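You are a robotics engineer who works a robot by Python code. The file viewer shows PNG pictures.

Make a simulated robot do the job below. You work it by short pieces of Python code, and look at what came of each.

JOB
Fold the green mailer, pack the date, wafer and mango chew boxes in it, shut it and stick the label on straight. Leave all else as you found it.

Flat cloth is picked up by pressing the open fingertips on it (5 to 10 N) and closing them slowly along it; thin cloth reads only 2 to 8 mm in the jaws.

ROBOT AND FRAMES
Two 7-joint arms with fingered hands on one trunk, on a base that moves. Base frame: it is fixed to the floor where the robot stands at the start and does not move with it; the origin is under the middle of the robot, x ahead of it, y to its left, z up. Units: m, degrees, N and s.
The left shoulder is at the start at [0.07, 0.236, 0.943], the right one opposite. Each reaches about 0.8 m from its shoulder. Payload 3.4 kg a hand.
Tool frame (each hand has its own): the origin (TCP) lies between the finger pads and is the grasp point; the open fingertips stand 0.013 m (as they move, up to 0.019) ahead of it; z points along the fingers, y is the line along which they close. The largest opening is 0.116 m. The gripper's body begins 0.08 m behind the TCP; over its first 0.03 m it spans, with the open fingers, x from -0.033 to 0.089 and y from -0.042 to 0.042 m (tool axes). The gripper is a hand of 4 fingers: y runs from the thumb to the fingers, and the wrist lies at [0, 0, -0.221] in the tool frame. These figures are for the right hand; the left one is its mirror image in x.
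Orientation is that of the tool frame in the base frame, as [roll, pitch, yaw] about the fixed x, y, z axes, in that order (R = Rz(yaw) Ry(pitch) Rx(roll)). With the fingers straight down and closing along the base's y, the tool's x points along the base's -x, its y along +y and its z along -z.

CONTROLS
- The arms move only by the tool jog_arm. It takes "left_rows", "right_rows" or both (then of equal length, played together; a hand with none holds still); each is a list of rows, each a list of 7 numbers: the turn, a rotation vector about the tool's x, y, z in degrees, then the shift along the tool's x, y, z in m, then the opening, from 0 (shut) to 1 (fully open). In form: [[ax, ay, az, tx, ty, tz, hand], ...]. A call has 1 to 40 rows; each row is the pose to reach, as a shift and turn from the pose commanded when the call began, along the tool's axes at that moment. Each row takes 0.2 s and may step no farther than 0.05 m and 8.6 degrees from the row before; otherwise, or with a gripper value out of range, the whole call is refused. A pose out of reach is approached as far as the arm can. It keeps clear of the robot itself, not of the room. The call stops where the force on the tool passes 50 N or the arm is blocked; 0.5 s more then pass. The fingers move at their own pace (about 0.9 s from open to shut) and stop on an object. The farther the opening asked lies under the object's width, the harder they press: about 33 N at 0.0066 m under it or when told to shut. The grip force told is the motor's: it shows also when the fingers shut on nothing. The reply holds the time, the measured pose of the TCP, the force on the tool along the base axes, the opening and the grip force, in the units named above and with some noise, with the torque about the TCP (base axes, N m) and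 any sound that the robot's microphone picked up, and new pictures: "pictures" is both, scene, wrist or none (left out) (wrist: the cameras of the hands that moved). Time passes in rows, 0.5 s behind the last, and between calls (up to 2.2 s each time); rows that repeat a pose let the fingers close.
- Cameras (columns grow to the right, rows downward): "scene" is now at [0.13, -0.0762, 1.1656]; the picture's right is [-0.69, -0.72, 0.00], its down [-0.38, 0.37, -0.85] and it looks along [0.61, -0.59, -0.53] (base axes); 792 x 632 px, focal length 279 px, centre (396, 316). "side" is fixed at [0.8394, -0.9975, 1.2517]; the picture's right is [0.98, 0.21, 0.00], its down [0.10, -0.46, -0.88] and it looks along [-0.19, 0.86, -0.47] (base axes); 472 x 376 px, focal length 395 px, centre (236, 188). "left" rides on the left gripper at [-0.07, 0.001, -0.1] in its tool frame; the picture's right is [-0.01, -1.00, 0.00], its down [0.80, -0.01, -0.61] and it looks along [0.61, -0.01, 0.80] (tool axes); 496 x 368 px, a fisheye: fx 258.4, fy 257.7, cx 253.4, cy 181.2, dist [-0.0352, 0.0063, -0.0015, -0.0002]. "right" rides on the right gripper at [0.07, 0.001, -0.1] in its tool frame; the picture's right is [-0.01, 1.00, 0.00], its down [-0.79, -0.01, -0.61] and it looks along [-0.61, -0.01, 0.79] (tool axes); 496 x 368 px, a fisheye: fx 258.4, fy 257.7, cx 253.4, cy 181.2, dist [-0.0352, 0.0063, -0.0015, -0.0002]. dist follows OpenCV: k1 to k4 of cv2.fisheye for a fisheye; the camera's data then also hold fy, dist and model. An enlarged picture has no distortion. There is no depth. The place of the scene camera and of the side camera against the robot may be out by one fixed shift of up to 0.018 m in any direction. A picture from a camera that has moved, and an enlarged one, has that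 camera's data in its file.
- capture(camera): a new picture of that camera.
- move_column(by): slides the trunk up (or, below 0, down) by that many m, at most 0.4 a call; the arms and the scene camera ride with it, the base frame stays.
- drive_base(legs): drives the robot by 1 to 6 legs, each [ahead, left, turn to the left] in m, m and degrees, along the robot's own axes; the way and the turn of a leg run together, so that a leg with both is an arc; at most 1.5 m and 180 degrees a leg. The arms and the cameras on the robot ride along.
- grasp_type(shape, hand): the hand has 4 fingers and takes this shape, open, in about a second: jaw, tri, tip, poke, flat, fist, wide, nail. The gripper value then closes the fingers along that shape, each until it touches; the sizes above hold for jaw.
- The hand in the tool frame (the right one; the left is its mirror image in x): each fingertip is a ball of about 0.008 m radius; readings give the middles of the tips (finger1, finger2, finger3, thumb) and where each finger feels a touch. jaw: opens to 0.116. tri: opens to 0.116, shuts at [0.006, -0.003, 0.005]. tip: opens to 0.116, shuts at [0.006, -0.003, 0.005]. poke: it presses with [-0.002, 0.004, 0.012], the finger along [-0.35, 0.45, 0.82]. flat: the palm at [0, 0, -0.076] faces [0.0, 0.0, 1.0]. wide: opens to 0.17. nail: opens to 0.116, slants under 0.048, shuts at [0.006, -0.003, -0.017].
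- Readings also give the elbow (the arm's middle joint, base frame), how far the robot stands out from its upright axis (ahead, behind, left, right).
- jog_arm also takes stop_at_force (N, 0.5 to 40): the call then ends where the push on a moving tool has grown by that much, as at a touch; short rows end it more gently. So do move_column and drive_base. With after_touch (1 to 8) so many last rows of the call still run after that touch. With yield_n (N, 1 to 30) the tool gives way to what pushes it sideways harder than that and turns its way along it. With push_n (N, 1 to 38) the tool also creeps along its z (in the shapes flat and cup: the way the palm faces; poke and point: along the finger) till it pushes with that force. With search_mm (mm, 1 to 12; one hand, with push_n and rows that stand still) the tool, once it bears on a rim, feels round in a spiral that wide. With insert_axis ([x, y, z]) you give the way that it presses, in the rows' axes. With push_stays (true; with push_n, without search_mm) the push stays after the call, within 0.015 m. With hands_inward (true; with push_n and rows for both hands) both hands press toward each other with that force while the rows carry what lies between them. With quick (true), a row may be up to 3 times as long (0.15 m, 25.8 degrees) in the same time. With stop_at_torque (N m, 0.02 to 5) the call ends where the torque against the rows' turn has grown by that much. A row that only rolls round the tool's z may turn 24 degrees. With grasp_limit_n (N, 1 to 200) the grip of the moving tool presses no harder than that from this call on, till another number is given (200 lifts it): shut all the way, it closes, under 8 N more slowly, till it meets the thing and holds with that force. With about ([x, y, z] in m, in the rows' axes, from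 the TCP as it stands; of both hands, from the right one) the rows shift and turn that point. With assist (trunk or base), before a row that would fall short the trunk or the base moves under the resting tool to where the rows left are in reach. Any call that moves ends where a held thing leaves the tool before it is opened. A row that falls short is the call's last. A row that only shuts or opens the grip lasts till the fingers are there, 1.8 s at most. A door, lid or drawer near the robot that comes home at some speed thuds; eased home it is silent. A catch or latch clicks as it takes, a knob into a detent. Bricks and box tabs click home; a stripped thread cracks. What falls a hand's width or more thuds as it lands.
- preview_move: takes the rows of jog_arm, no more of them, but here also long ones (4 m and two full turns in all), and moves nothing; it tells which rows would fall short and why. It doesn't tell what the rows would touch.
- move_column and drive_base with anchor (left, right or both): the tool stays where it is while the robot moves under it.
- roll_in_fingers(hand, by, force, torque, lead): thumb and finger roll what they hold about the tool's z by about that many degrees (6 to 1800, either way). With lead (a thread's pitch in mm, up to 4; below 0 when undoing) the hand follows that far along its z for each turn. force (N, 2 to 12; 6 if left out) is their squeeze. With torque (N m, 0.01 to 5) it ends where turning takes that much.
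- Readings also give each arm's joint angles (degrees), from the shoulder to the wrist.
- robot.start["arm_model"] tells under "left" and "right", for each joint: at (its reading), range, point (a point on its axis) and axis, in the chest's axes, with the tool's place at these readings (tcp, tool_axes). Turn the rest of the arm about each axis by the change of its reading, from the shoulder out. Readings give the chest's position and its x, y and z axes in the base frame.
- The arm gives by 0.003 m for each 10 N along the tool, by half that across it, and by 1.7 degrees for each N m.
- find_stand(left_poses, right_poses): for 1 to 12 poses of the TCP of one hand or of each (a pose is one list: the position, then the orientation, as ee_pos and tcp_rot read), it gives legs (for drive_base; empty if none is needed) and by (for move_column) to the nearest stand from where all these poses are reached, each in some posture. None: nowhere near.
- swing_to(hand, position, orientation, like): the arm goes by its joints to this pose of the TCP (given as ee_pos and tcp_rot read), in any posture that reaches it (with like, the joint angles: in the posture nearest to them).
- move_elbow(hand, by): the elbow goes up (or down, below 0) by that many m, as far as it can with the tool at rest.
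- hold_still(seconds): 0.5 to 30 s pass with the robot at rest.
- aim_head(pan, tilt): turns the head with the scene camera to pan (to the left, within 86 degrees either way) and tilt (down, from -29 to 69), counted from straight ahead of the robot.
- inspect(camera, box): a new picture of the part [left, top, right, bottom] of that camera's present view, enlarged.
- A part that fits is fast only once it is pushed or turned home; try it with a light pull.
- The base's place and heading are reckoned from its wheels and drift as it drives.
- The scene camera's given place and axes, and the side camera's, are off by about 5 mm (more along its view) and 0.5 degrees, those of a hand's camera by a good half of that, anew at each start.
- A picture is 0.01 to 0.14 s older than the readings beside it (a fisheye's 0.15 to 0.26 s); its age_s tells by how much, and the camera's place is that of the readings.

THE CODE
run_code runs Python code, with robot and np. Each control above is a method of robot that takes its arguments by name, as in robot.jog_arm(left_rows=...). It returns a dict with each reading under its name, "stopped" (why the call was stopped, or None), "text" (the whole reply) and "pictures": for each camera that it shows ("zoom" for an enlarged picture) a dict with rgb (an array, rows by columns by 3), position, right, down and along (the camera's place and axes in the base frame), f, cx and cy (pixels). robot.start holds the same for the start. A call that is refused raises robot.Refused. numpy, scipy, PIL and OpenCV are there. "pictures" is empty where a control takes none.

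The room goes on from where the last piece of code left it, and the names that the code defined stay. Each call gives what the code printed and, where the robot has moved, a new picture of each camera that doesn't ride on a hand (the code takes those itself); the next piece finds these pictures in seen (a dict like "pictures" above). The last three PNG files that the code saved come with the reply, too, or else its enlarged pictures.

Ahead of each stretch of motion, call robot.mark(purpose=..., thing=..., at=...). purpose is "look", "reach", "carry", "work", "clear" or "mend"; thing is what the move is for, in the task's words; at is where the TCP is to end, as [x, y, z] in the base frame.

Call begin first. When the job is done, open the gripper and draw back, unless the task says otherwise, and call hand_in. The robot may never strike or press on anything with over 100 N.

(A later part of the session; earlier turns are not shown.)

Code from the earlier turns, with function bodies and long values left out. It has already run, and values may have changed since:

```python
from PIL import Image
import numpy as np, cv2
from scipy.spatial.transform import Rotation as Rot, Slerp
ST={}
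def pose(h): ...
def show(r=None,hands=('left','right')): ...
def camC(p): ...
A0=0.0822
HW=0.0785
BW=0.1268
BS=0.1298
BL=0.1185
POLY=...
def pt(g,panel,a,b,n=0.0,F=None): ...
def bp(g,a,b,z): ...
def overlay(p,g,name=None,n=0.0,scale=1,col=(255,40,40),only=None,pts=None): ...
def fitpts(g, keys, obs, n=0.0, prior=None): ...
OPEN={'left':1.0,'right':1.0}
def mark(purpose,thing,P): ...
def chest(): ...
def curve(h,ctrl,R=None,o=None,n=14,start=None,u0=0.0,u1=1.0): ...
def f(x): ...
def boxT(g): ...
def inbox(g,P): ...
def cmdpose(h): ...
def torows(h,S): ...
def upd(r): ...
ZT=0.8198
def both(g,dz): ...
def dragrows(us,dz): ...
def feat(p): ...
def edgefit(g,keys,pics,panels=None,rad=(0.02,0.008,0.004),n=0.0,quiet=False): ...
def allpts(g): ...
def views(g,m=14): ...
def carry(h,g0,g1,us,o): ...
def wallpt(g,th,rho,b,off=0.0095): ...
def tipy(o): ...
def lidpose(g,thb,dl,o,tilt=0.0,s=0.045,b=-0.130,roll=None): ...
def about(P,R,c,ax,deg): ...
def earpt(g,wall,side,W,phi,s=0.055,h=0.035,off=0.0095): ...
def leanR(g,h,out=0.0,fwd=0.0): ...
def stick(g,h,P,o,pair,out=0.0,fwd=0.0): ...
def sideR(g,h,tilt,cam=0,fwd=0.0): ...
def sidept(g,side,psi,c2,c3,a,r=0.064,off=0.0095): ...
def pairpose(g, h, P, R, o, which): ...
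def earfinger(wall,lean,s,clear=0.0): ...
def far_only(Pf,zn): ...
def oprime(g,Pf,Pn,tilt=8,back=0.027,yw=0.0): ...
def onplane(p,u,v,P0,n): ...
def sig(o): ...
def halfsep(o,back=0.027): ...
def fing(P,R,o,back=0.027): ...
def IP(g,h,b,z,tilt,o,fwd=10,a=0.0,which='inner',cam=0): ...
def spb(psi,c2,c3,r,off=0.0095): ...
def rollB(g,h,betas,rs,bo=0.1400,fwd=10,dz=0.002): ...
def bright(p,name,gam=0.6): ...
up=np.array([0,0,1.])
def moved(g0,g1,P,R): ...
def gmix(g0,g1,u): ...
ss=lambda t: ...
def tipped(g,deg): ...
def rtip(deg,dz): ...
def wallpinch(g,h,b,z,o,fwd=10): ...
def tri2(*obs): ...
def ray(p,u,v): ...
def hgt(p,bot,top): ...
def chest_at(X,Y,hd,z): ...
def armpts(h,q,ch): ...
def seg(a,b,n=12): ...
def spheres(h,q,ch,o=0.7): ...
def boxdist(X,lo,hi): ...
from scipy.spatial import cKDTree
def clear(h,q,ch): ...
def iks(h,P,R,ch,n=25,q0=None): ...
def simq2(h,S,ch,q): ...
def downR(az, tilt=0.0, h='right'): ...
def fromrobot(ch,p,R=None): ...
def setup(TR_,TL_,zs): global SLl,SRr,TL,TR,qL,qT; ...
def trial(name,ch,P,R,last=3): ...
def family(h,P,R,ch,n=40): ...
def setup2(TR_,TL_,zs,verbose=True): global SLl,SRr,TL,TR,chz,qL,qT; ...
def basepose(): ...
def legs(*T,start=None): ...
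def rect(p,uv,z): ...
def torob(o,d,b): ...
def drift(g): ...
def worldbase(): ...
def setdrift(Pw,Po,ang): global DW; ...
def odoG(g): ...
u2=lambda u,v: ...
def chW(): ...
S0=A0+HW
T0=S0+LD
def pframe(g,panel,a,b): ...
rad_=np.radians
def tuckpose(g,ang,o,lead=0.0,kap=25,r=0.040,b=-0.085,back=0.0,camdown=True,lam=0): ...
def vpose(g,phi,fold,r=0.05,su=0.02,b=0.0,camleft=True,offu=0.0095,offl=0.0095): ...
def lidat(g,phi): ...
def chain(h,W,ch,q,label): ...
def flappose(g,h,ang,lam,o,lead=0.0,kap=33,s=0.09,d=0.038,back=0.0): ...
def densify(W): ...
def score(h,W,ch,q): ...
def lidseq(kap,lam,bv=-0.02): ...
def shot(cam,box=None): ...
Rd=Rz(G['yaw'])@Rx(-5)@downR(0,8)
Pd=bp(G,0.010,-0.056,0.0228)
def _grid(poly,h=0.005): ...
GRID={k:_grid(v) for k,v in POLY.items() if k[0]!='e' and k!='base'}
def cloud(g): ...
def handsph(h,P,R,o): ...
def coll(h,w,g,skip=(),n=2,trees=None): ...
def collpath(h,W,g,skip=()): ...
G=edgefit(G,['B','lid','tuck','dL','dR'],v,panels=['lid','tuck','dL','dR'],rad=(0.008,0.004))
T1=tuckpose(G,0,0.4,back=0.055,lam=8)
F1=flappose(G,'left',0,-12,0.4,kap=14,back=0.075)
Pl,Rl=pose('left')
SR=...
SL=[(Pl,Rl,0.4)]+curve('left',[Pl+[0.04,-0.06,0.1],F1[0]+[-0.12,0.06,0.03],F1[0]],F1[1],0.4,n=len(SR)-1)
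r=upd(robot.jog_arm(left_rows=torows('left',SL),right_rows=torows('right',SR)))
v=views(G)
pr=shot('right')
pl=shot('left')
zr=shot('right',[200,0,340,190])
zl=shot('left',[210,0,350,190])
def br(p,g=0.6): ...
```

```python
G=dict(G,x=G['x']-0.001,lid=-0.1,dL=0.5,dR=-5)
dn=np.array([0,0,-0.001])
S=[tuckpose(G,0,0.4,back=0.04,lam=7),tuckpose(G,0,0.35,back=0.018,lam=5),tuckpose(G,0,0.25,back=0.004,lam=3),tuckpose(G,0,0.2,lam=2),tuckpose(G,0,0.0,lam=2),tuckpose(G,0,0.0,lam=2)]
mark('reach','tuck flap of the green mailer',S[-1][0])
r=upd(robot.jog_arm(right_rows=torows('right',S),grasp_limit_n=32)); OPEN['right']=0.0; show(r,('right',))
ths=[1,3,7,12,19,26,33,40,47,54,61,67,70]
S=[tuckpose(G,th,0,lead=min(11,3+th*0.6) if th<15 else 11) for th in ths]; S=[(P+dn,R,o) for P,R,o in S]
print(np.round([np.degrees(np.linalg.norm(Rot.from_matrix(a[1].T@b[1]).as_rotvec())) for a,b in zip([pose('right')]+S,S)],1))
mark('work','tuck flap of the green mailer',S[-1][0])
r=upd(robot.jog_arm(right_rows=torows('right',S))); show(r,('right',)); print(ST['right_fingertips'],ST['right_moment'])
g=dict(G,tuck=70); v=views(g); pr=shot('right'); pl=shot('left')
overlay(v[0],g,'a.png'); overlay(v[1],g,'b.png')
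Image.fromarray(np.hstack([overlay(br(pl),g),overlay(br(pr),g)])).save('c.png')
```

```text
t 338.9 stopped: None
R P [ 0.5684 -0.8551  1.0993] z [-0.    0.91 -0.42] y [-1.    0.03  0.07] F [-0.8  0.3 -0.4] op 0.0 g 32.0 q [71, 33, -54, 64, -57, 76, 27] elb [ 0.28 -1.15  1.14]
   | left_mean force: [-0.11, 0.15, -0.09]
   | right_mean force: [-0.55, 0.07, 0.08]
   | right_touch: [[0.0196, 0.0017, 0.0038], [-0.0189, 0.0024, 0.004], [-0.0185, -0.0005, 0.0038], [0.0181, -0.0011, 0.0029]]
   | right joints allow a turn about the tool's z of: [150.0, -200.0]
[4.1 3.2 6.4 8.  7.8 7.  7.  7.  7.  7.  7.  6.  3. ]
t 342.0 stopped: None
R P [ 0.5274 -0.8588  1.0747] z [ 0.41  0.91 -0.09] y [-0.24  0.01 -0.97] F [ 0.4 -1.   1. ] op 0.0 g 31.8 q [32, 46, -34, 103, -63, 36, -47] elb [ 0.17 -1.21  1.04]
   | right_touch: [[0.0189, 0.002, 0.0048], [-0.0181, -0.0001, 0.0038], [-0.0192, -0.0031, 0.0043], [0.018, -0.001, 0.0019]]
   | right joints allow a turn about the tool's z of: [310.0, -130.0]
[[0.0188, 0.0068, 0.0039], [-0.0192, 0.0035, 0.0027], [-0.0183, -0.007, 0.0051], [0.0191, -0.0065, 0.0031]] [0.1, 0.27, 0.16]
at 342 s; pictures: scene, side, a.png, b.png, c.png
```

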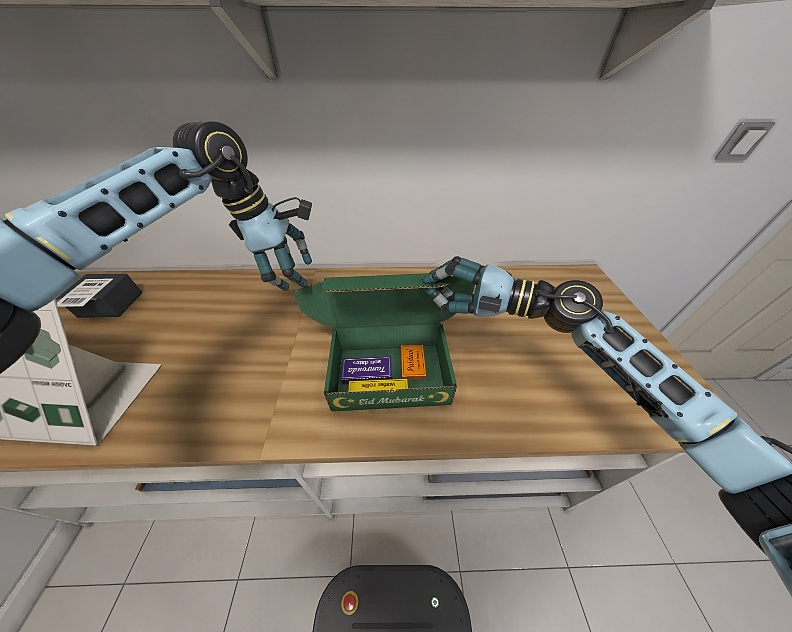

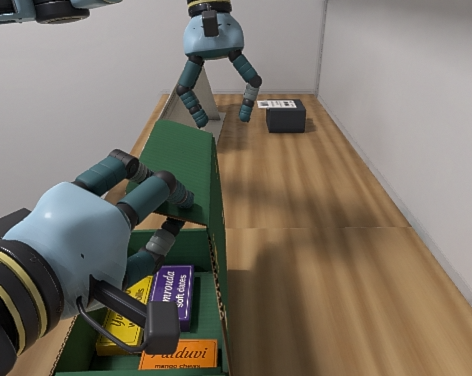

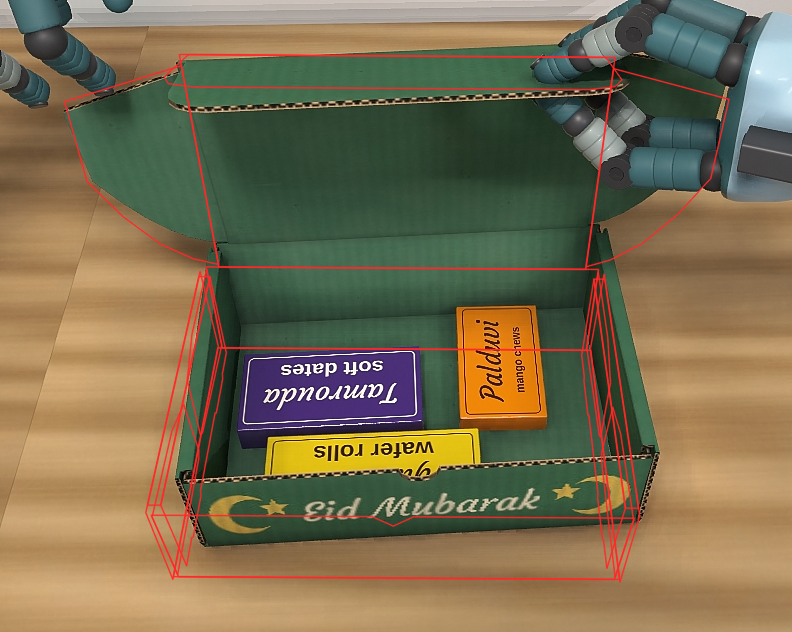

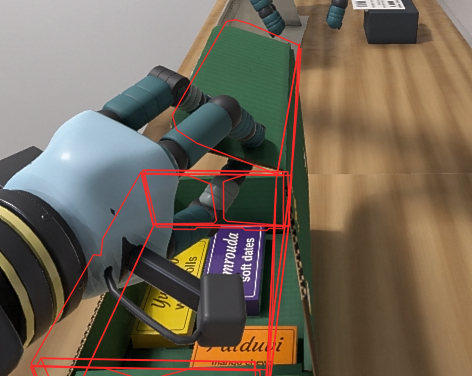

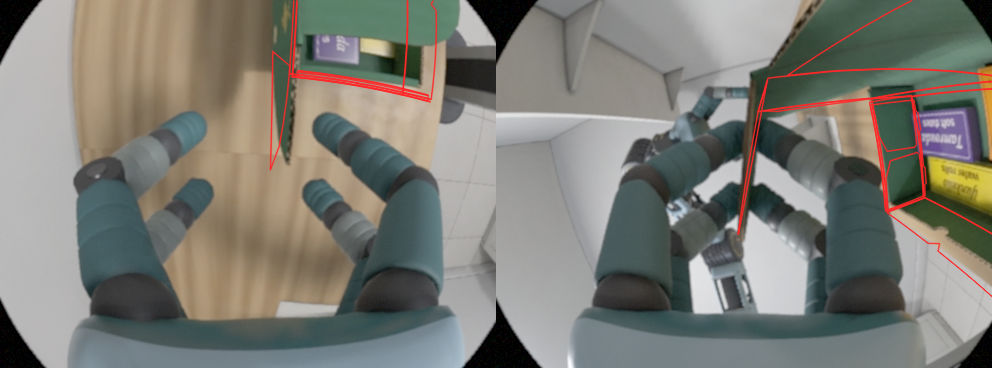

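```python
pz=v[0]
obs=[(pz,'F',-A0-HW,BW,181,476),(pz,'F',-A0-HW,-BW,654,454),(pz,'F',-A0,BW,206,545),(pz,'F',-A0,-BW,636,522),(pz,'lid',S0,BL,217,244),(pz,'lid',S0,-BL,591,227),(pz,'dL',0.290,0.188,66,110),(pz,'dL',0.232,0.188,90,181),(pz,'lid',T0,BL,181,61),
     (pl,'dL',0.290,0.188,288,163),(pl,'dL',0.314,BL,290,52),(pr,'lid',T0,-BL,757-496,72)]
g=fitpts(dict(G,tuck=76,pitch=0,roll=0),['x','y','z','yaw','pitch','roll','lid','B'],obs)
g=edgefit(g,['x','y','z','yaw','pitch','roll','lid','tuck'],[pz,pl,v[1]],panels=['lid','tuck','dL','dR','oL','F','oR','B'],rad=(0.008,0.004))
overlay(v[0],g,'a.png'); overlay(v[1],g,'b.png')
Image.fromarray(np.hstack([overlay(br(pl),g),overlay(br(pr),g)])).save('c.png')
P,R=pose('right'); Pt,er,eb,en=pframe(g,'tuck',T0,0)
print([np.round([(P+R@np.array(t)-Pt)@e for e in(er,eb,en)],4) for t in ST['right_touch']])
print('corners z',[round(bp(g,a,b,-0.0015)[2]-ZT,4) for a in(-A0,A0) for b in(BS,-BS)])
```

```text
{'x': 0.4872, 'y': -0.7784, 'z': 0.8279, 'yaw': 3.5724, 'pitch': 1.9224, 'roll': -0.5087, 'lid': 10.7642, 'B': 86.2347} res mm [0.8 1.2 0.8 1.2 6.6 3.7 1.2 1.5 1.2 2.7 3.2 1.8]
{'x': 0.493, 'y': -0.7779, 'z': 0.8236, 'yaw': 3.4461, 'pitch': -1.4215, 'roll': -0.9628, 'lid': 7.4677, 'tuck': 65.8907} n [262, 63, 173] med 0.85
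[array([ 0.0234, -0.0915,  0.0029]), array([ 0.0567, -0.0752,  0.0032]), array([ 0.0577, -0.0744,  0.0003]), array([ 0.0258, -0.0937,  0.0002])]
corners z [np.float64(-0.0018), np.float64(0.0025), np.float64(0.0022), np.float64(0.0065)]
at 342 s; pictures: a.png, b.png, c.png
```

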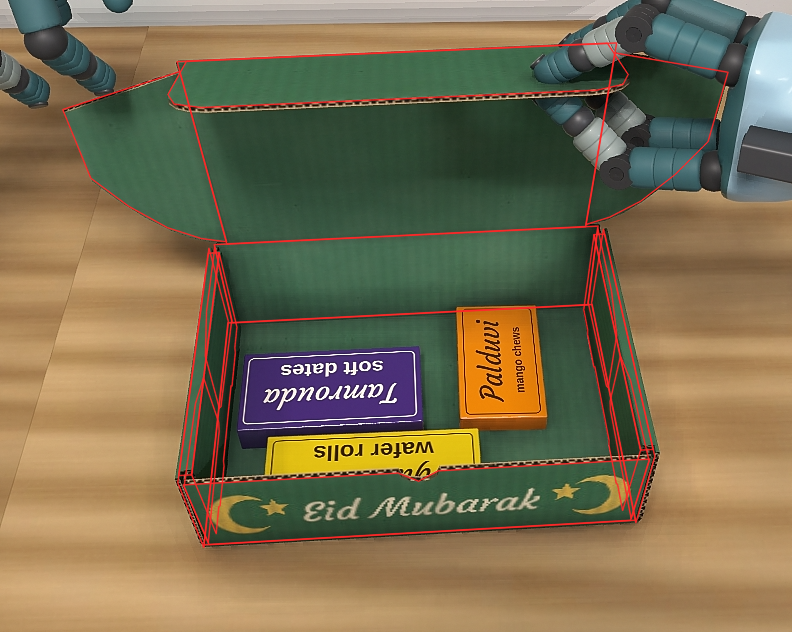

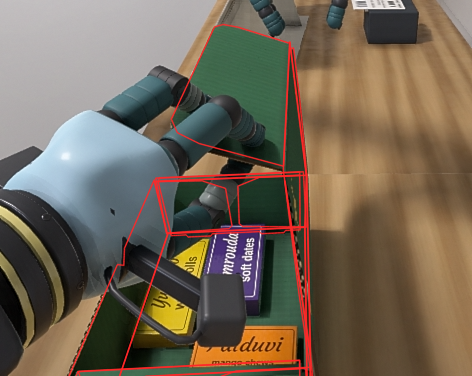

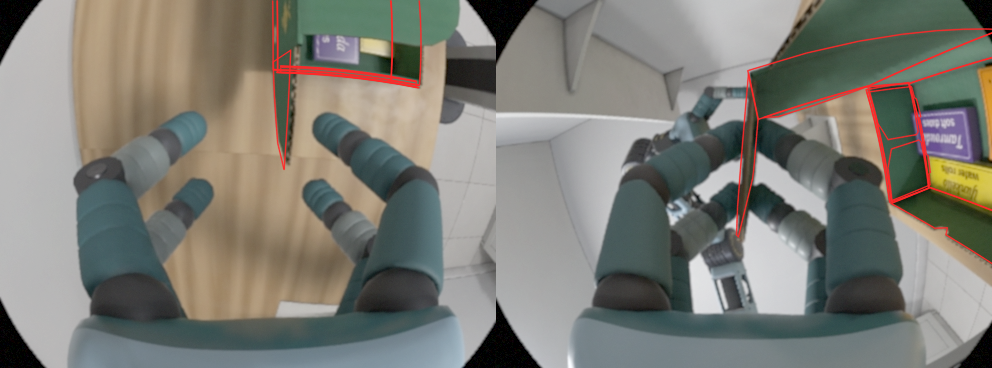

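```python
def panelT(g,panel,a,b):
    P,ea,eb,en=pframe(g,panel,a,b); T=np.eye(4); T[:3,:3]=np.stack([ea,eb,en],1); T[:3,3]=P; return T
def ride(g0,g1,panel,a,b,P,R):
    T=panelT(g1,panel,a,b)@np.linalg.inv(panelT(g0,panel,a,b)); return T[:3,:3]@P+T[:3,3],T[:3,:3]@R
g0=dict(g); P,R=pose('right')
g1=dict(g0,z=0.8213,pitch=0,roll=0,lid=7.0,tuck=68)
S=[]
for u,dz in((0.5,0.001),(1,0.002)):
    Pn,Rn=ride(g0,gmix(g0,g1,u),'tuck',T0,0,P,R); S.append((Pn-up*dz,Rn,0.0))
for th,ld in((72,7),(78,6.6),(84,6.2),(90,5.8),(96,5.4),(100,5),(102,5)):
    Pn,Rn=ride(g0,dict(g1,tuck=th,lid=ld),'tuck',T0,0,P,R); S.append((Pn-up*0.002,Rn,0.0))
print(coll('right',S[-1],dict(g1,tuck=102,lid=5),skip=[('tuck','tip')],n=3))
mark('work','tuck flap of the green mailer',S[-1][0])
r=upd(robot.jog_arm(right_rows=torows('right',S))); show(r,('right',)); print(ST['right_fingertips'],ST['right_moment'])
g=dict(g1,tuck=102,lid=5); v=views(g); pr=shot('right'); pl=shot('left')
g=edgefit(g,['x','y','yaw','lid','tuck'],[v[0],pl,v[1]],panels=['lid','tuck','dL','dR','oL','F','oR','B'],rad=(0.012,0.008,0.004))
overlay(v[0],g,'a.png'); overlay(v[1],g,'b.png')
Image.fromarray(np.hstack([overlay(br(pl),g),overlay(br(pr),g)])).save('c.png')
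```

```text
[(0.002, 'tuck', 'link'), (0.011, 'lid', 'tip'), (0.014, 'dR', 'knuckle')]
t 344.2 stopped: None
R P [ 0.5415 -0.8588  1.0461] z [0.37 0.91 0.17] y [ 0.32  0.05 -0.95] F [-2.   0.9  7.4] op 0.0002 g 32.2 q [21, 27, -19, 88, -54, 50, -101] elb [ 0.16 -1.14  0.98]
   | right_touch: [[0.0186, 0.0012, 0.0041], [-0.0182, -0.0001, 0.0048], [-0.0197, -0.0029, 0.0045], [0.0178, -0.0019, 0.0029]]
   | right joints allow a turn about the tool's z of: [330.0, -80.0]
[[0.0201, 0.005, 0.0036], [-0.0194, 0.005, 0.003], [-0.0186, -0.0058, 0.0039], [0.0185, -0.0074, 0.0042]] [0.05, -0.08, 0.06]
{'x': 0.4925, 'y': -0.7757, 'yaw': 2.9826, 'lid': 4.0222, 'tuck': 101.3225} n [230, 70, 143] med 1.07
at 344 s; pictures: scene, side, a.png, b.png, c.png
```

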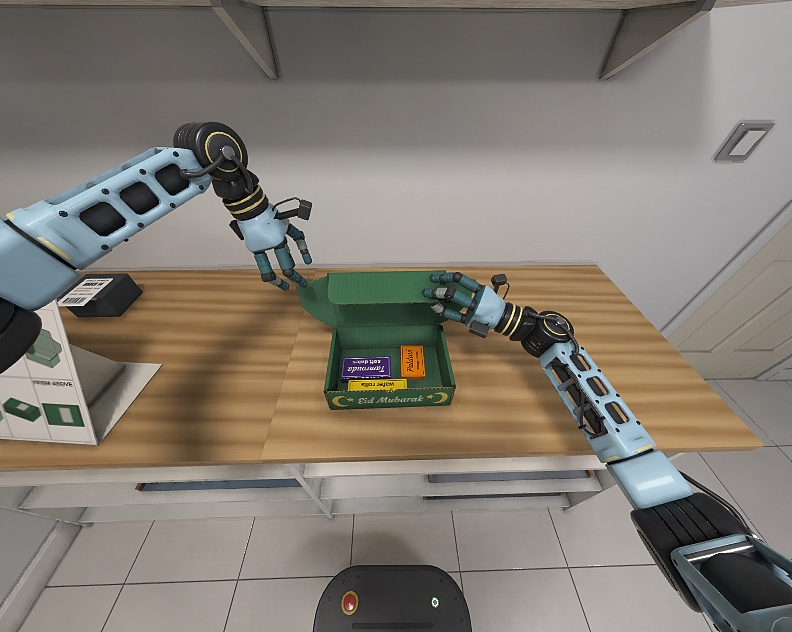

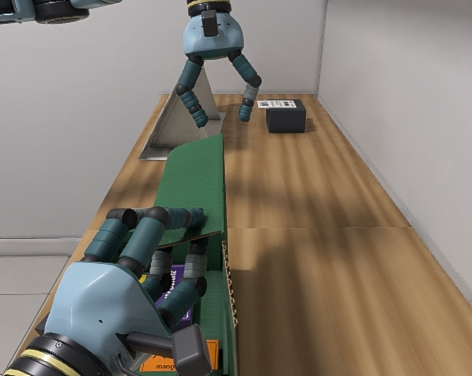

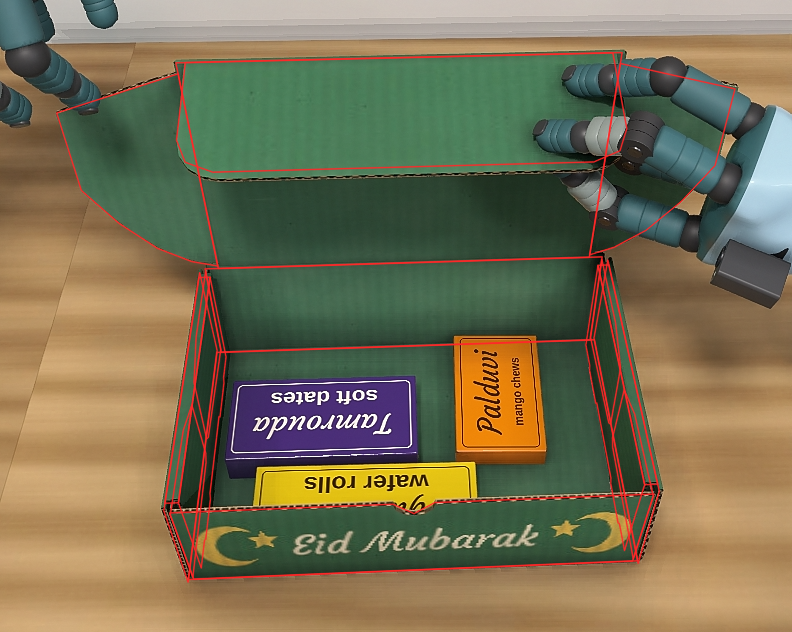

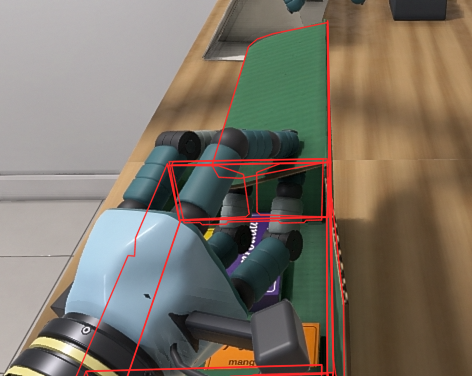

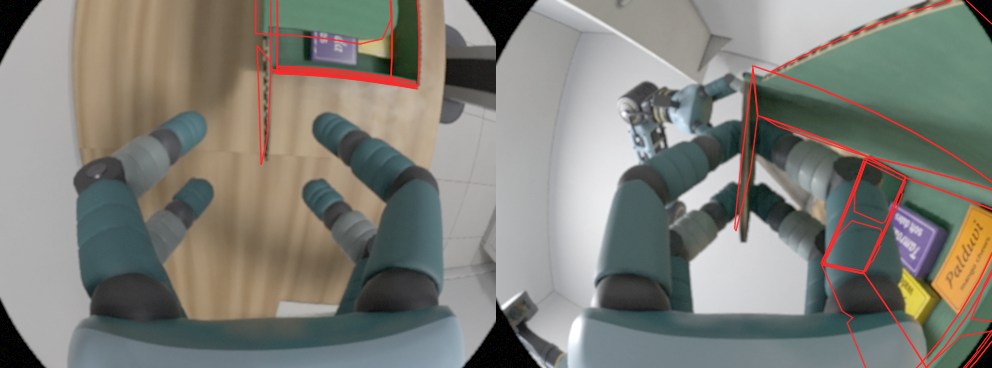

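```python
g0=dict(g,tuck=104,lid=4.3); P,R=pose('right'); Pc,Rc_=cmdpose('right')
G=dict(g0,tuck=57,lid=0.5)
S=[]
for th,ld,dz,o in((100,4.2,0.0015,0),(93,3.8,0.001,0),(86,3.2,0.0005,0),(79,2.5,0,0),(72,1.8,0,0.05),(65,1.2,0,0.2),(60,0.8,0,0.33)):
    Pn,Rn=ride(g0,dict(g0,tuck=th,lid=ld),'tuck',T0,0,P,R); S.append((Pn-up*dz,Rn,o))
Pe,Re,_=S[-1]; F1r=flappose(G,'right',-5,-12,0.4,kap=14,back=0.075)
S+=[(Pe-Re[:,2]*0.018,Re,0.38),(Pe-Re[:,2]*0.045,Re,0.4)]
S+=curve('right',[Pe-Re[:,2]*0.10+[0,0,0.02],F1r[0]+[-0.005,-0.04,0.04],F1r[0]],F1r[1],0.4,n=16,start=S[-1])
print(collpath('right',S[7:],G))
Q=simq2('right',S,chest(),ST['right_joint angles']); print([np.round(q).astype(int).tolist() for q,e,a in Q[8::4]],max(e for q,e,a in Q))
def steps(h,S):
    L=[pose(h)]+list(S); return round(max(np.degrees(np.linalg.norm(Rot.from_matrix(a[1].T@b[1]).as_rotvec())) for a,b in zip(L,L[1:])),1),round(max(np.linalg.norm(a[0]-b[0]) for a,b in zip(L,L[1:])),3)
print(steps('right',S))
for h in('left','right'):
    print(h)
    for ang,lam,ph in((0,-12,-3.5),(30,2,-3.5),(60,18,-3.5),(98,33,-3.5),(96,35,24),(96,35,48)):
        gg=dict(lidat(G,ph),dL=ang,dR=ang); w=flappose(gg,h,ang,lam,0,4 if ang else 0,kap=14)
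        print('  ',ang,ph,coll(h,w,gg,skip=[('dL','tip'),('dR','tip')],n=3))
```

```text
[(0.013, 'tuck', 'tip'), (0.018, 'tuck', 'tip'), (0.025, 'tuck', 'tip'), (0.032, 'tuck', 'tip'), (0.038, 'tuck', 'tip'), (0.043, 'tuck', 'tip'), (0.045, 'dR', 'tip'), (0.045, 'dR', 'tip'), (0.045, 'dR', 'tip'), (0.046, 'dR', 'tip'), (0.047, 'dR', 'tip'), (0.044, 'dR', 'tip'), (0.041, 'dR', 'tip'), (0.039, 'dR', 'tip'), (0.038, 'dR', 'tip'), (0.038, 'dR', 'tip'), (0.034, 'dR', 'tip'), (0.025, 'dR', 'tip')]
[[39, 51, -35, 97, -59, 47, -32], [56, 43, -36, 75, -60, 80, -66], [76, 31, -45, 48, -73, 102, -103], [88, 21, -56, 34, -87, 104, -139], [85, 26, -63, 56, -98, 94, -157]] 4.81555802386399e-06
(np.float64(9.4), np.float64(0.027))
left
   0 -3.5 [(0.006, 'dL', 'link'), (0.01, 'lid', 'tip'), (0.012, 'tuck', 'cam')]
   30 -3.5 [(0.007, 'dL', 'link'), (0.01, 'lid', 'tip'), (0.013, 'tuck', 'palm')]
   60 -3.5 [(0.003, 'dL', 'link'), (0.006, 'tuck', 'prox'), (0.011, 'lid', 'tip')]
   98 -3.5 [(-0.001, 'dL', 'link'), (0.003, 'tuck', 'prox'), (0.009, 'lid', 'tip')]
   96 24 [(-0.002, 'dL', 'link'), (0.006, 'tuck', 'prox'), (0.009, 'lid', 'tip')]
   96 48 [(-0.002, 'dL', 'link'), (0.0, 'oL', 'link'), (0.0, 'sL', 'link')]
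right
   0 -3.5 [(0.006, 'dR', 'link'), (0.01, 'lid', 'tip'), (0.012, 'tuck', 'cam')]
   30 -3.5 [(0.007, 'dR', 'link'), (0.01, 'lid', 'tip'), (0.013, 'tuck', 'palm')]
   60 -3.5 [(0.003, 'dR', 'link'), (0.006, 'tuck', 'prox'), (0.011, 'lid', 'tip')]
   98 -3.5 [(-0.001, 'dR', 'link'), (0.003, 'tuck', 'prox'), (0.009, 'lid', 'tip')]
   96 24 [(-0.002, 'dR', 'link'), (0.006, 'tuck', 'prox'), (0.009, 'lid', 'tip')]
   96 48 [(-0.002, 'dR', 'link'), (0.0, 'oR', 'link'), (0.0, 'sR', 'link')]
at 344 s; pictures: none, as the robot has not moved
```

```python
S=S[:9]+curve('right',[Pe-Re[:,2]*0.10+[0,0,0.02],F1r[0]+[-0.005,-0.04,0.04],F1r[0]],F1r[1],0.4,n=19,start=S[8])
print(steps('right',S))
mark('reach','dust flaps of the green mailer',flappose(G,'right',-5,-12,0,kap=14)[0])
r=upd(robot.jog_arm(right_rows=torows('right',S))); OPEN['right']=0.4; show(r)
v=views(G); pr=shot('right'); pl=shot('left')
G=edgefit(G,['x','y','yaw','lid','tuck'],[v[0],pl,pr],panels=['lid','tuck','dL','dR','oL','F','oR','B'],rad=(0.012,0.008,0.004))
overlay(v[0],G,'a.png')
zr=shot('right',[150,0,350,200]); zl=shot('left',[150,0,350,200])
overlay(br(zl),G,'b.png',scale=1.6); overlay(br(zr),G,'c.png',scale=1.6)
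```

```text
(np.float64(7.9), np.float64(0.027))
t 350.2 stopped: None
L P [ 0.5668 -0.5961  1.0644] z [ 0.12 -0.23 -0.96] y [0.99 0.05 0.11] F [0.2 0.3 0.4] op 0.0462 g 0.0 q [93, 37, -80, 72, -84, 88, -144] elb [ 0.27 -0.4   1.22]
R P [ 0.6011 -0.9455  1.0605] z [ 0.12  0.26 -0.96] y [0.99 0.08 0.14] F [0.3 0.8 0.2] op 0.0463 g 0.0 q [84, 26, -62, 59, -98, 95, -155] elb [ 0.3  -1.12  1.19]
   | right joints allow a turn about the tool's z of: [330.0, -10.0]
{'x': 0.4926, 'y': -0.7752, 'yaw': 2.735, 'lid': 0.9701, 'tuck': 51.3262} n [218, 84, 57] med 0.69
at 350 s; pictures: scene, side, a.png, b.png, c.png
```

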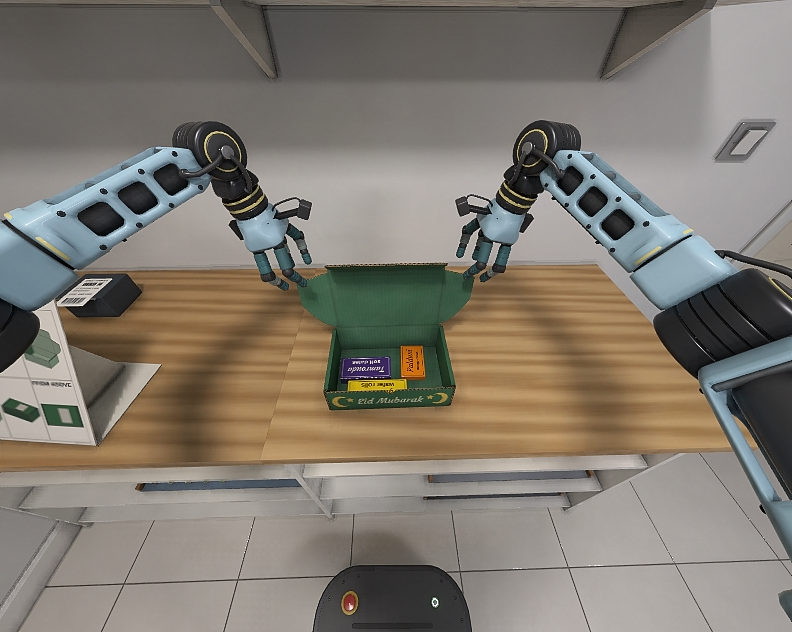

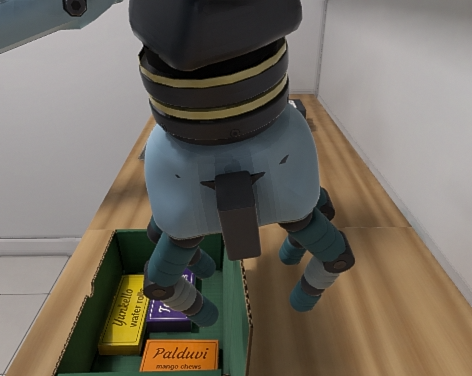

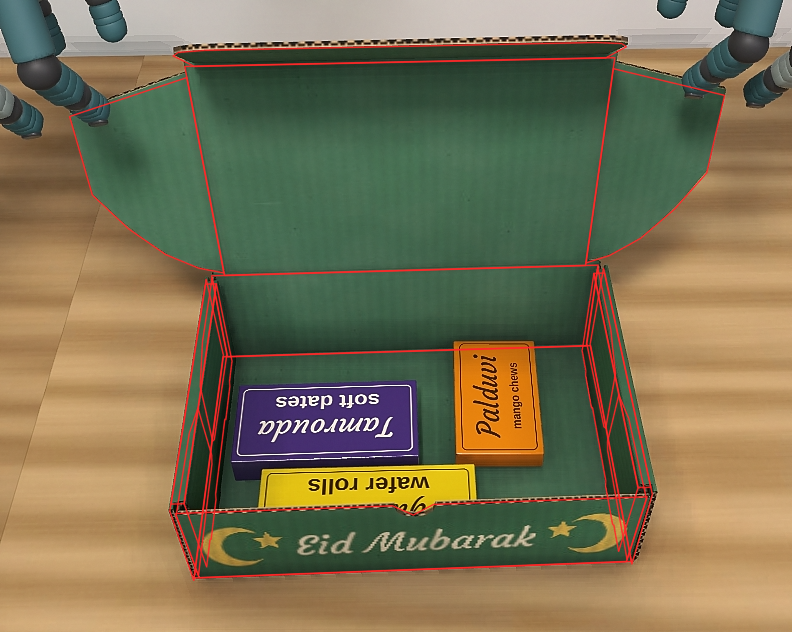

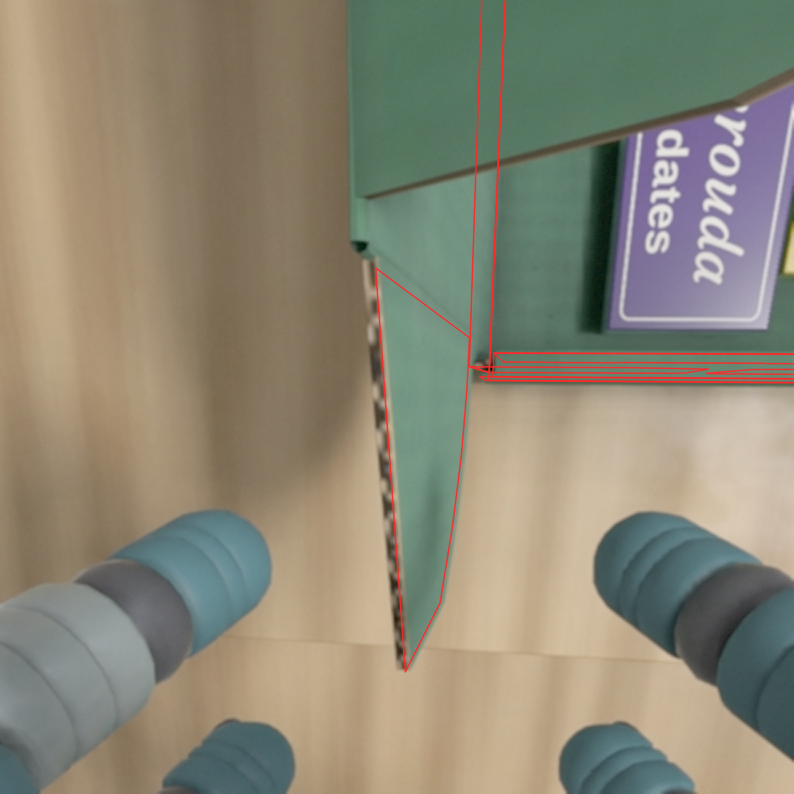

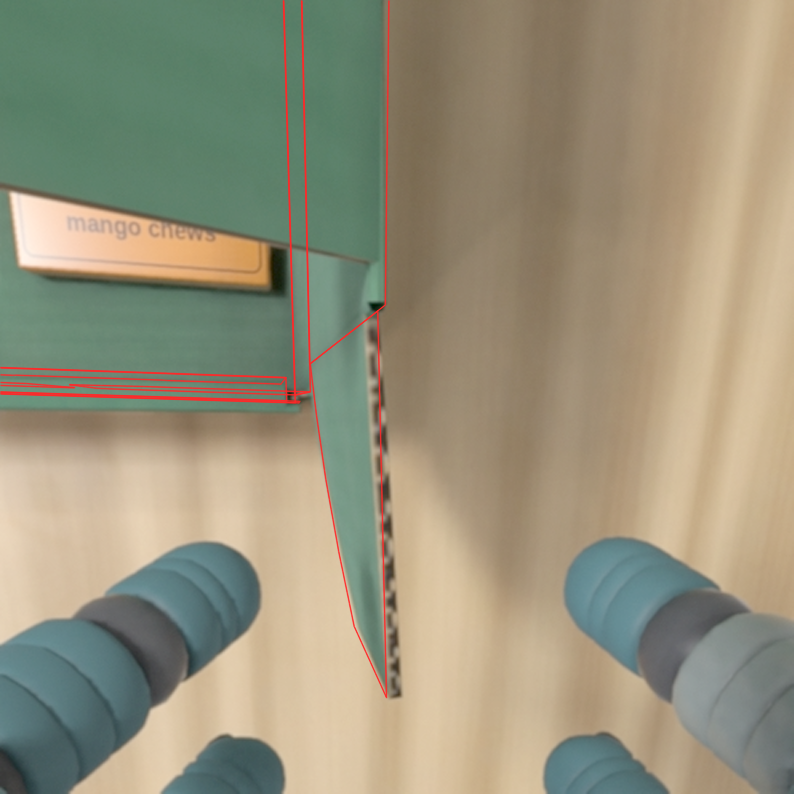

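```python
G=dict(G,dL=0.5,dR=-5.5)
KAP=14; SS=0.095
def FP(g,h,ang,lam,o,lead=0,back=0.0,dz=0.0):
    P,R,o=flappose(g,h,ang,lam,o,lead,kap=KAP,s=SS,back=back); return (P-up*dz,R,o)
A0_={'left':G['dL'],'right':G['dR']}
APP={h:[FP(G,h,A0_[h],-12,o,0,bk) for o,bk in((0.4,0.06),(0.37,0.035),(0.3,0.012),(0.22,0.002),(0.15,0),(0,0),(0,0))] for h in A0_}
us=[0.02,0.06,0.12,0.19,0.26,0.33,0.40,0.47,0.54,0.61,0.68,0.75,0.82,0.89,0.95,0.985,1.0]
FOLD={h:[FP(G,h,A0_[h]+(97-A0_[h])*u,-12+42*u,0,4*min(1,u*8),dz=0.0015*min(1,u*8)) for u in us] for h in A0_}
def glid(phi,B=None):
    B=float(np.interp(phi,[-3.5,3],[G['B'],89.5])) if B is None else B
    return dict(G,B=B,lid=phi+90-B)
phs=[-2,1,5,10,15,20,25,30,35,40,44,46]
CARRY={h:[FP(glid(ph),h,97-3*max(0,ph-25)/21,30,0,4,dz=0.002) for ph in phs] for h in A0_}
for h in A0_:
    S=APP[h]+FOLD[h]+CARRY[h]; Q=simq2(h,S,chest(),ST[h+'_joint angles'])
    print(h,steps(h,S),max(e for q,e,a in Q),[np.round(Q[i][0]).astype(int).tolist() for i in(6,14,23,29,35)])
    print('  ',min(collpath(h,APP[h],G,skip=[('dL','tip'),('dR','tip')])))
    for ph in(-3.5,24,46):
        gg=dict(glid(ph),dL=95,dR=95); print('  ',ph,coll(h,FP(gg,h,95,30,0,4,dz=0.001),gg,skip=[('dL','tip'),('dR','tip')],n=4))
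print(robot.preview_move(left_rows=torows('left',APP['left']+FOLD['left']+CARRY['left']),right_rows=torows('right',APP['right']+FOLD['right']+CARRY['right']))['text'])
```

```text
left (np.float64(7.5), np.float64(0.025)) 3.169545722205777e-05 [[87, 37, -83, 75, -90, 78, -138], [86, 36, -83, 75, -85, 82, -90], [81, 47, -81, 94, -89, 62, -35], [72, 61, -84, 121, -127, 45, -15], [-7, 34, -20, 128, -162, 39, -56]]
   (0.006, 'dL', 'link')
   -3.5 [(0.0, 'dL', 'link'), (0.002, 'tuck', 'prox'), (0.009, 'lid', 'tip'), (0.076, 'iL', 'tip')]
   24 [(-0.0, 'dL', 'link'), (0.002, 'tuck', 'prox'), (0.01, 'lid', 'tip'), (0.043, 'iL', 'tip')]
   46 [(-0.0, 'dL', 'link'), (0.002, 'tuck', 'prox'), (0.008, 'iL', 'tip'), (0.008, 'oL', 'link')]
right (np.float64(7.9), np.float64(0.025)) 8.488760363915268e-06 [[77, 27, -64, 64, -100, 87, -153], [75, 27, -62, 66, -99, 93, -101], [63, 37, -55, 89, -102, 77, -42], [47, 53, -54, 117, -124, 54, -33], [5, 47, -33, 124, -162, 32, -42]]
   (0.006, 'dR', 'link')
   -3.5 [(-0.0, 'dR', 'link'), (0.002, 'tuck', 'prox'), (0.009, 'lid', 'tip'), (0.076, 'iR', 'tip')]
   24 [(-0.0, 'dR', 'link'), (0.002, 'tuck', 'prox'), (0.01, 'lid', 'tip'), (0.043, 'iR', 'tip')]
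   46 [(-0.0, 'dR', 'link'), (0.002, 'tuck', 'prox'), (0.008, 'iR', 'tip'), (0.008, 'oR', 'link')]
every row is in reach
left fingertips at the last pose, as now bent (base frame): [[0.632, -0.494, 0.941], [0.616, -0.505, 0.909], [0.61, -0.562, 0.929], [0.628, -0.552, 0.962]]
right fingertips at the last pose, as now bent (base frame): [[0.715, -0.769, 0.94], [0.695, -0.77, 0.908], [0.658, -0.724, 0.929], [0.678, -0.724, 0.962]]
at 350 s; pictures: scene, side
```

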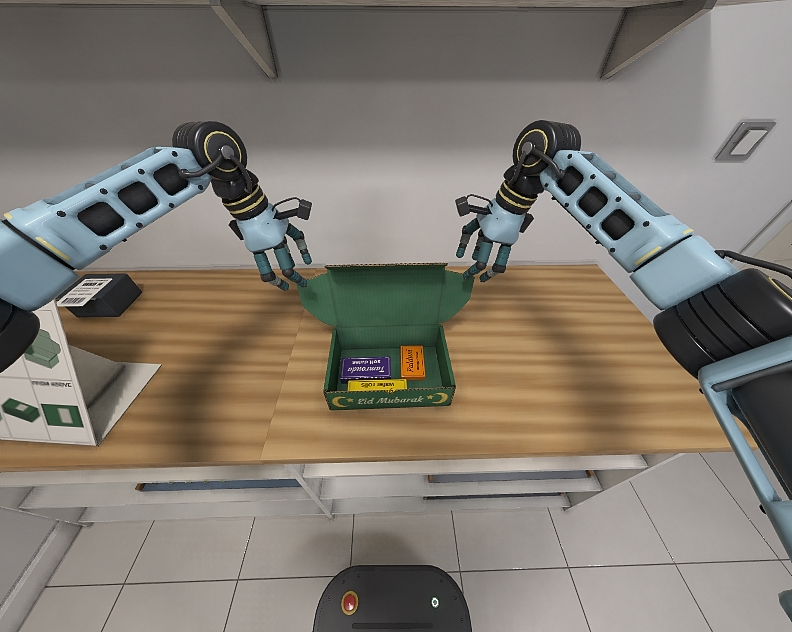

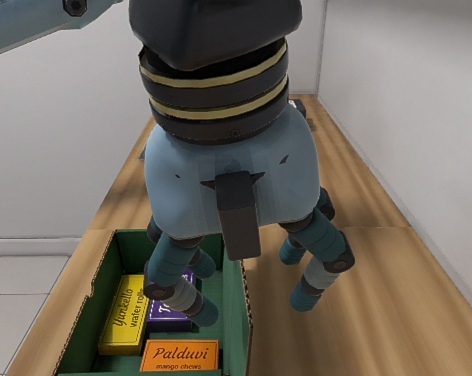

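```python
SS=0.090
APP={h:[FP(G,h,A0_[h],-12,o,0,bk) for o,bk in((0.4,0.062),(0.37,0.036),(0.3,0.012),(0.22,0.002),(0.15,0),(0,0),(0,0))] for h in A0_}
FOLD={h:[FP(G,h,A0_[h]+(97-A0_[h])*u,-12+42*u,0,4*min(1,u*8),dz=0.0015*min(1,u*8)) for u in us] for h in A0_}
mark('reach','dust flaps of the green mailer',APP['right'][-1][0])
r=upd(robot.jog_arm(left_rows=torows('left',APP['left']),right_rows=torows('right',APP['right']),grasp_limit_n=28)); OPEN.update(left=0,right=0); show(r)
ok=all(t is not None for h in A0_ for t in ST[h+'_touch'])
if ok and not r['stopped']:
    mark('work','dust flaps of the green mailer',FOLD['right'][-1][0])
    r=upd(robot.jog_arm(left_rows=torows('left',FOLD['left']),right_rows=torows('right',FOLD['right']))); show(r); print(ST['left_moment'],ST['right_moment'])
    g=dict(G,dL=97,dR=97)
else: g=G
v=views(g); pr=shot('right'); pl=shot('left')
overlay(v[0],g,'a.png'); overlay(v[1],g,'b.png')
Image.fromarray(np.hstack([overlay(br(pl),g),overlay(br(pr),g)])).save('c.png')
```

```text
t 353.0 stopped: None
L P [ 0.5757 -0.6157  0.9906] z [ 0.17 -0.23 -0.96] y [0.98 0.1  0.15] F [0.1 2.1 0. ] op 0.014 g 28.3 q [86, 37, -82, 75, -90, 78, -138] elb [ 0.28 -0.4   1.18]
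R P [ 0.5951 -0.9262  0.9906] z [ 0.13  0.26 -0.96] y [0.98 0.09 0.16] F [-1.2 -1.4 -0.4] op 0.0143 g 28.0 q [77, 28, -65, 65, -100, 87, -153] elb [ 0.29 -1.13  1.15]
   | left_mean force: [-0.25, 0.0, 0.1]
   | left_touch: [[-0.0189, 0.0002, 0.0], [0.0188, 0.0009, -0.0003], [0.0177, -0.0015, 0.002], [-0.0193, -0.0026, 0.0007]]
   | right_mean force: [-0.48, -0.26, 0.08]
   | right_touch: [[0.0188, -0.0008, -0.0001], [-0.0185, 0.0018, 0.0], [-0.018, -0.0019, 0.0016], [0.0193, -0.0035, 0.0016]]
   | left joints allow a turn about the tool's z of: [30.0, -310.0]
   | right joints allow a turn about the tool's z of: [330.0, -10.0]
t 356.9 stopped: None
L P [ 0.5402 -0.659   0.9904] z [ 0.28 -0.43 -0.86] y [-0.11  0.88 -0.47] F [ 0.8 -1.1 -0.9] op 0.0131 g 28.1 q [82, 48, -83, 94, -89, 62, -35] elb [ 0.24 -0.37  1.18]
R P [ 0.5495 -0.8875  0.9911] z [ 0.23  0.45 -0.86] y [-0.03 -0.88 -0.47] F [ 0.7 -0.2  1. ] op 0.0142 g 27.7 q [62, 37, -54, 90, -103, 78, -42] elb [ 0.26 -1.17  1.11]
   | left_touch: [[-0.0169, 0.0003, 0.0044], [0.0198, 0.0016, 0.0042], [0.0182, -0.0046, 0.0001], [-0.0188, -0.0065, -0.0004]]
   | right_touch: [[0.017, 0.0001, 0.0035], [-0.0209, 0.0018, 0.0045], [-0.0185, -0.0043, 0.0], [0.0177, -0.0057, 0.0001]]
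   | left joints allow a turn about the tool's z of: [130.0, -200.0]
   | right joints allow a turn about the tool's z of: [220.0, -130.0]
[0.4, 0.21, -0.07] [-0.4, -0.06, 0.08]
at 357 s; pictures: scene, side, a.png, b.png, c.png
```

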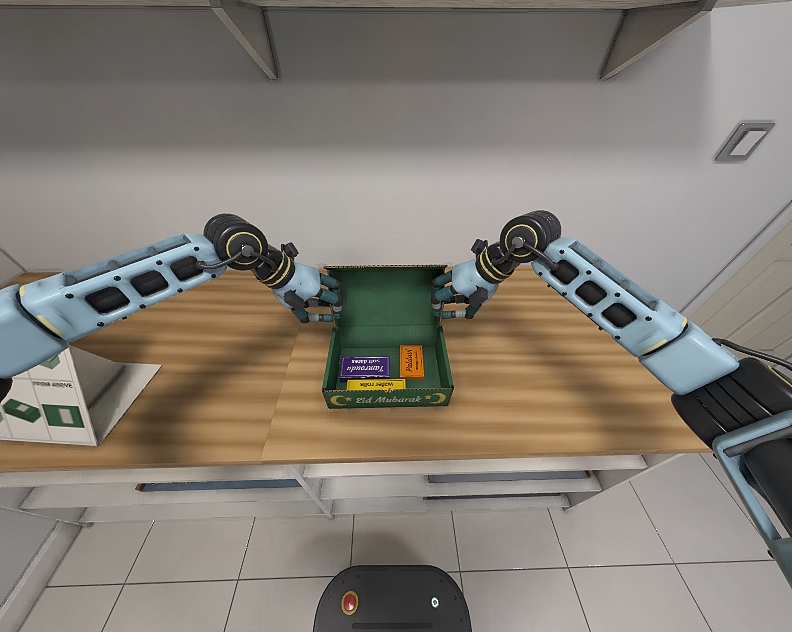

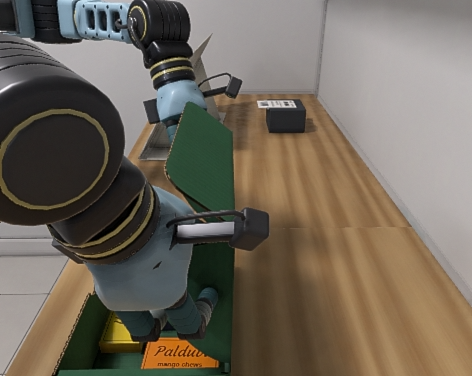

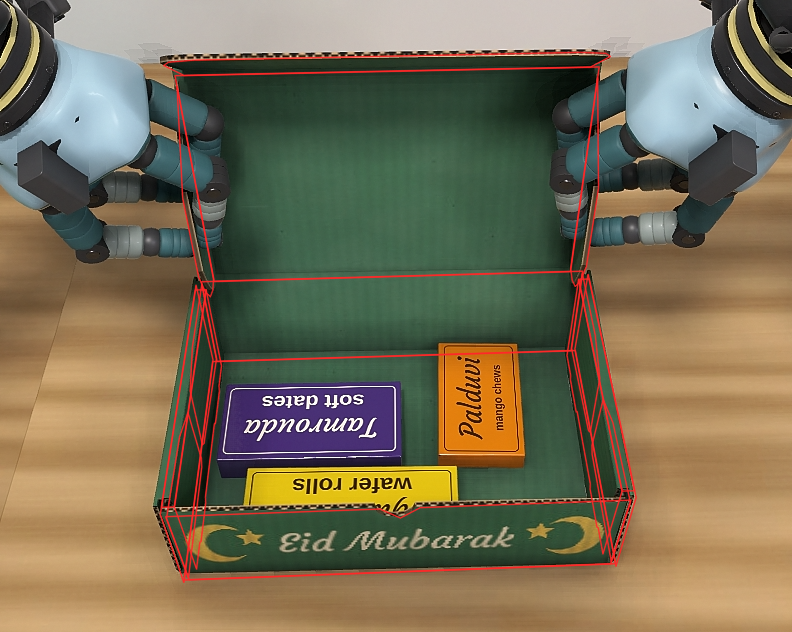

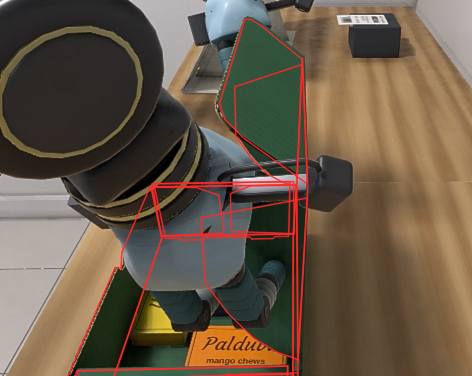

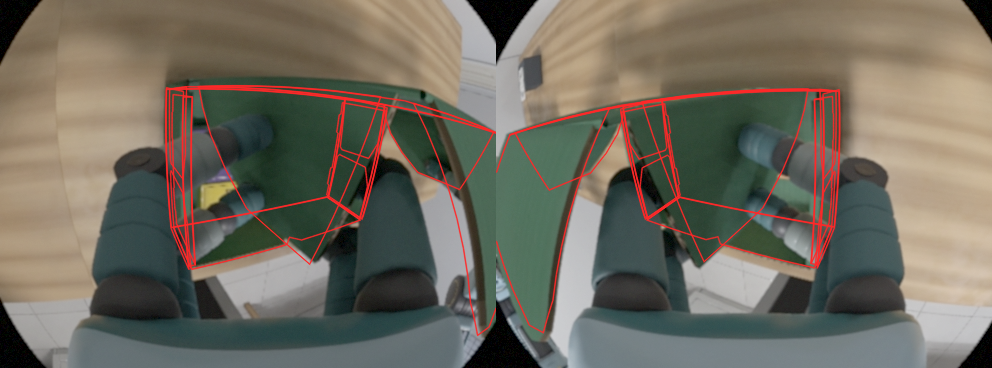

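```python
g=edgefit(dict(G,dL=97,dR=97,pitch=0,roll=0),['x','y','z','yaw','pitch','roll','lid','tuck'],[v[0],pl,pr,v[1]],panels=['lid','tuck','oL','F','oR','B'],rad=(0.012,0.008,0.004))
overlay(v[0],g,'a.png'); overlay(v[1],g,'b.png')
Image.fromarray(np.hstack([overlay(br(pl),g),overlay(br(pr),g)])).save('c.png')
print('corners z',[round(float(bp(g,a,b,-0.0015)[2]-ZT),4) for a in(-A0,A0) for b in(BS,-BS)])
for h,sd,sg in(('left','dL',1),('right','dR',-1)):
    P,R=pose(h); Pt,es,eb,en=pframe(g,sd,S0,sg*BL)
    print(h,[np.round([(P+R@np.array(t)-Pt)@e for e in(es,sg*eb,en)],4) for t in ST[h+'_touch']],(cmdpose(h)[0]-P).round(4))
```

```text
{'x': 0.4986, 'y': -0.7734, 'z': 0.8242, 'yaw': 2.1666, 'pitch': -2.3531, 'roll': 0.0773, 'lid': -0.9243, 'tuck': 56.7232} n [202, 91, 175, 103] med 0.86
corners z [-0.0002, -0.0006, 0.0064, 0.0061]
left [array([ 0.0834,  0.0236, -0.0001]), array([0.0744, 0.0592, 0.0014]), array([0.0812, 0.0589, 0.0048]), array([0.0911, 0.0232, 0.0035])] [-0.0002  0.0003  0.0003]
right [array([ 0.0853,  0.0228, -0.0024]), array([ 0.0748,  0.0592, -0.0015]), array([0.0821, 0.0583, 0.0016]), array([0.0911, 0.0232, 0.001 ])] [0. 0. 0.]
at 357 s; pictures: a.png, b.png, c.png
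```

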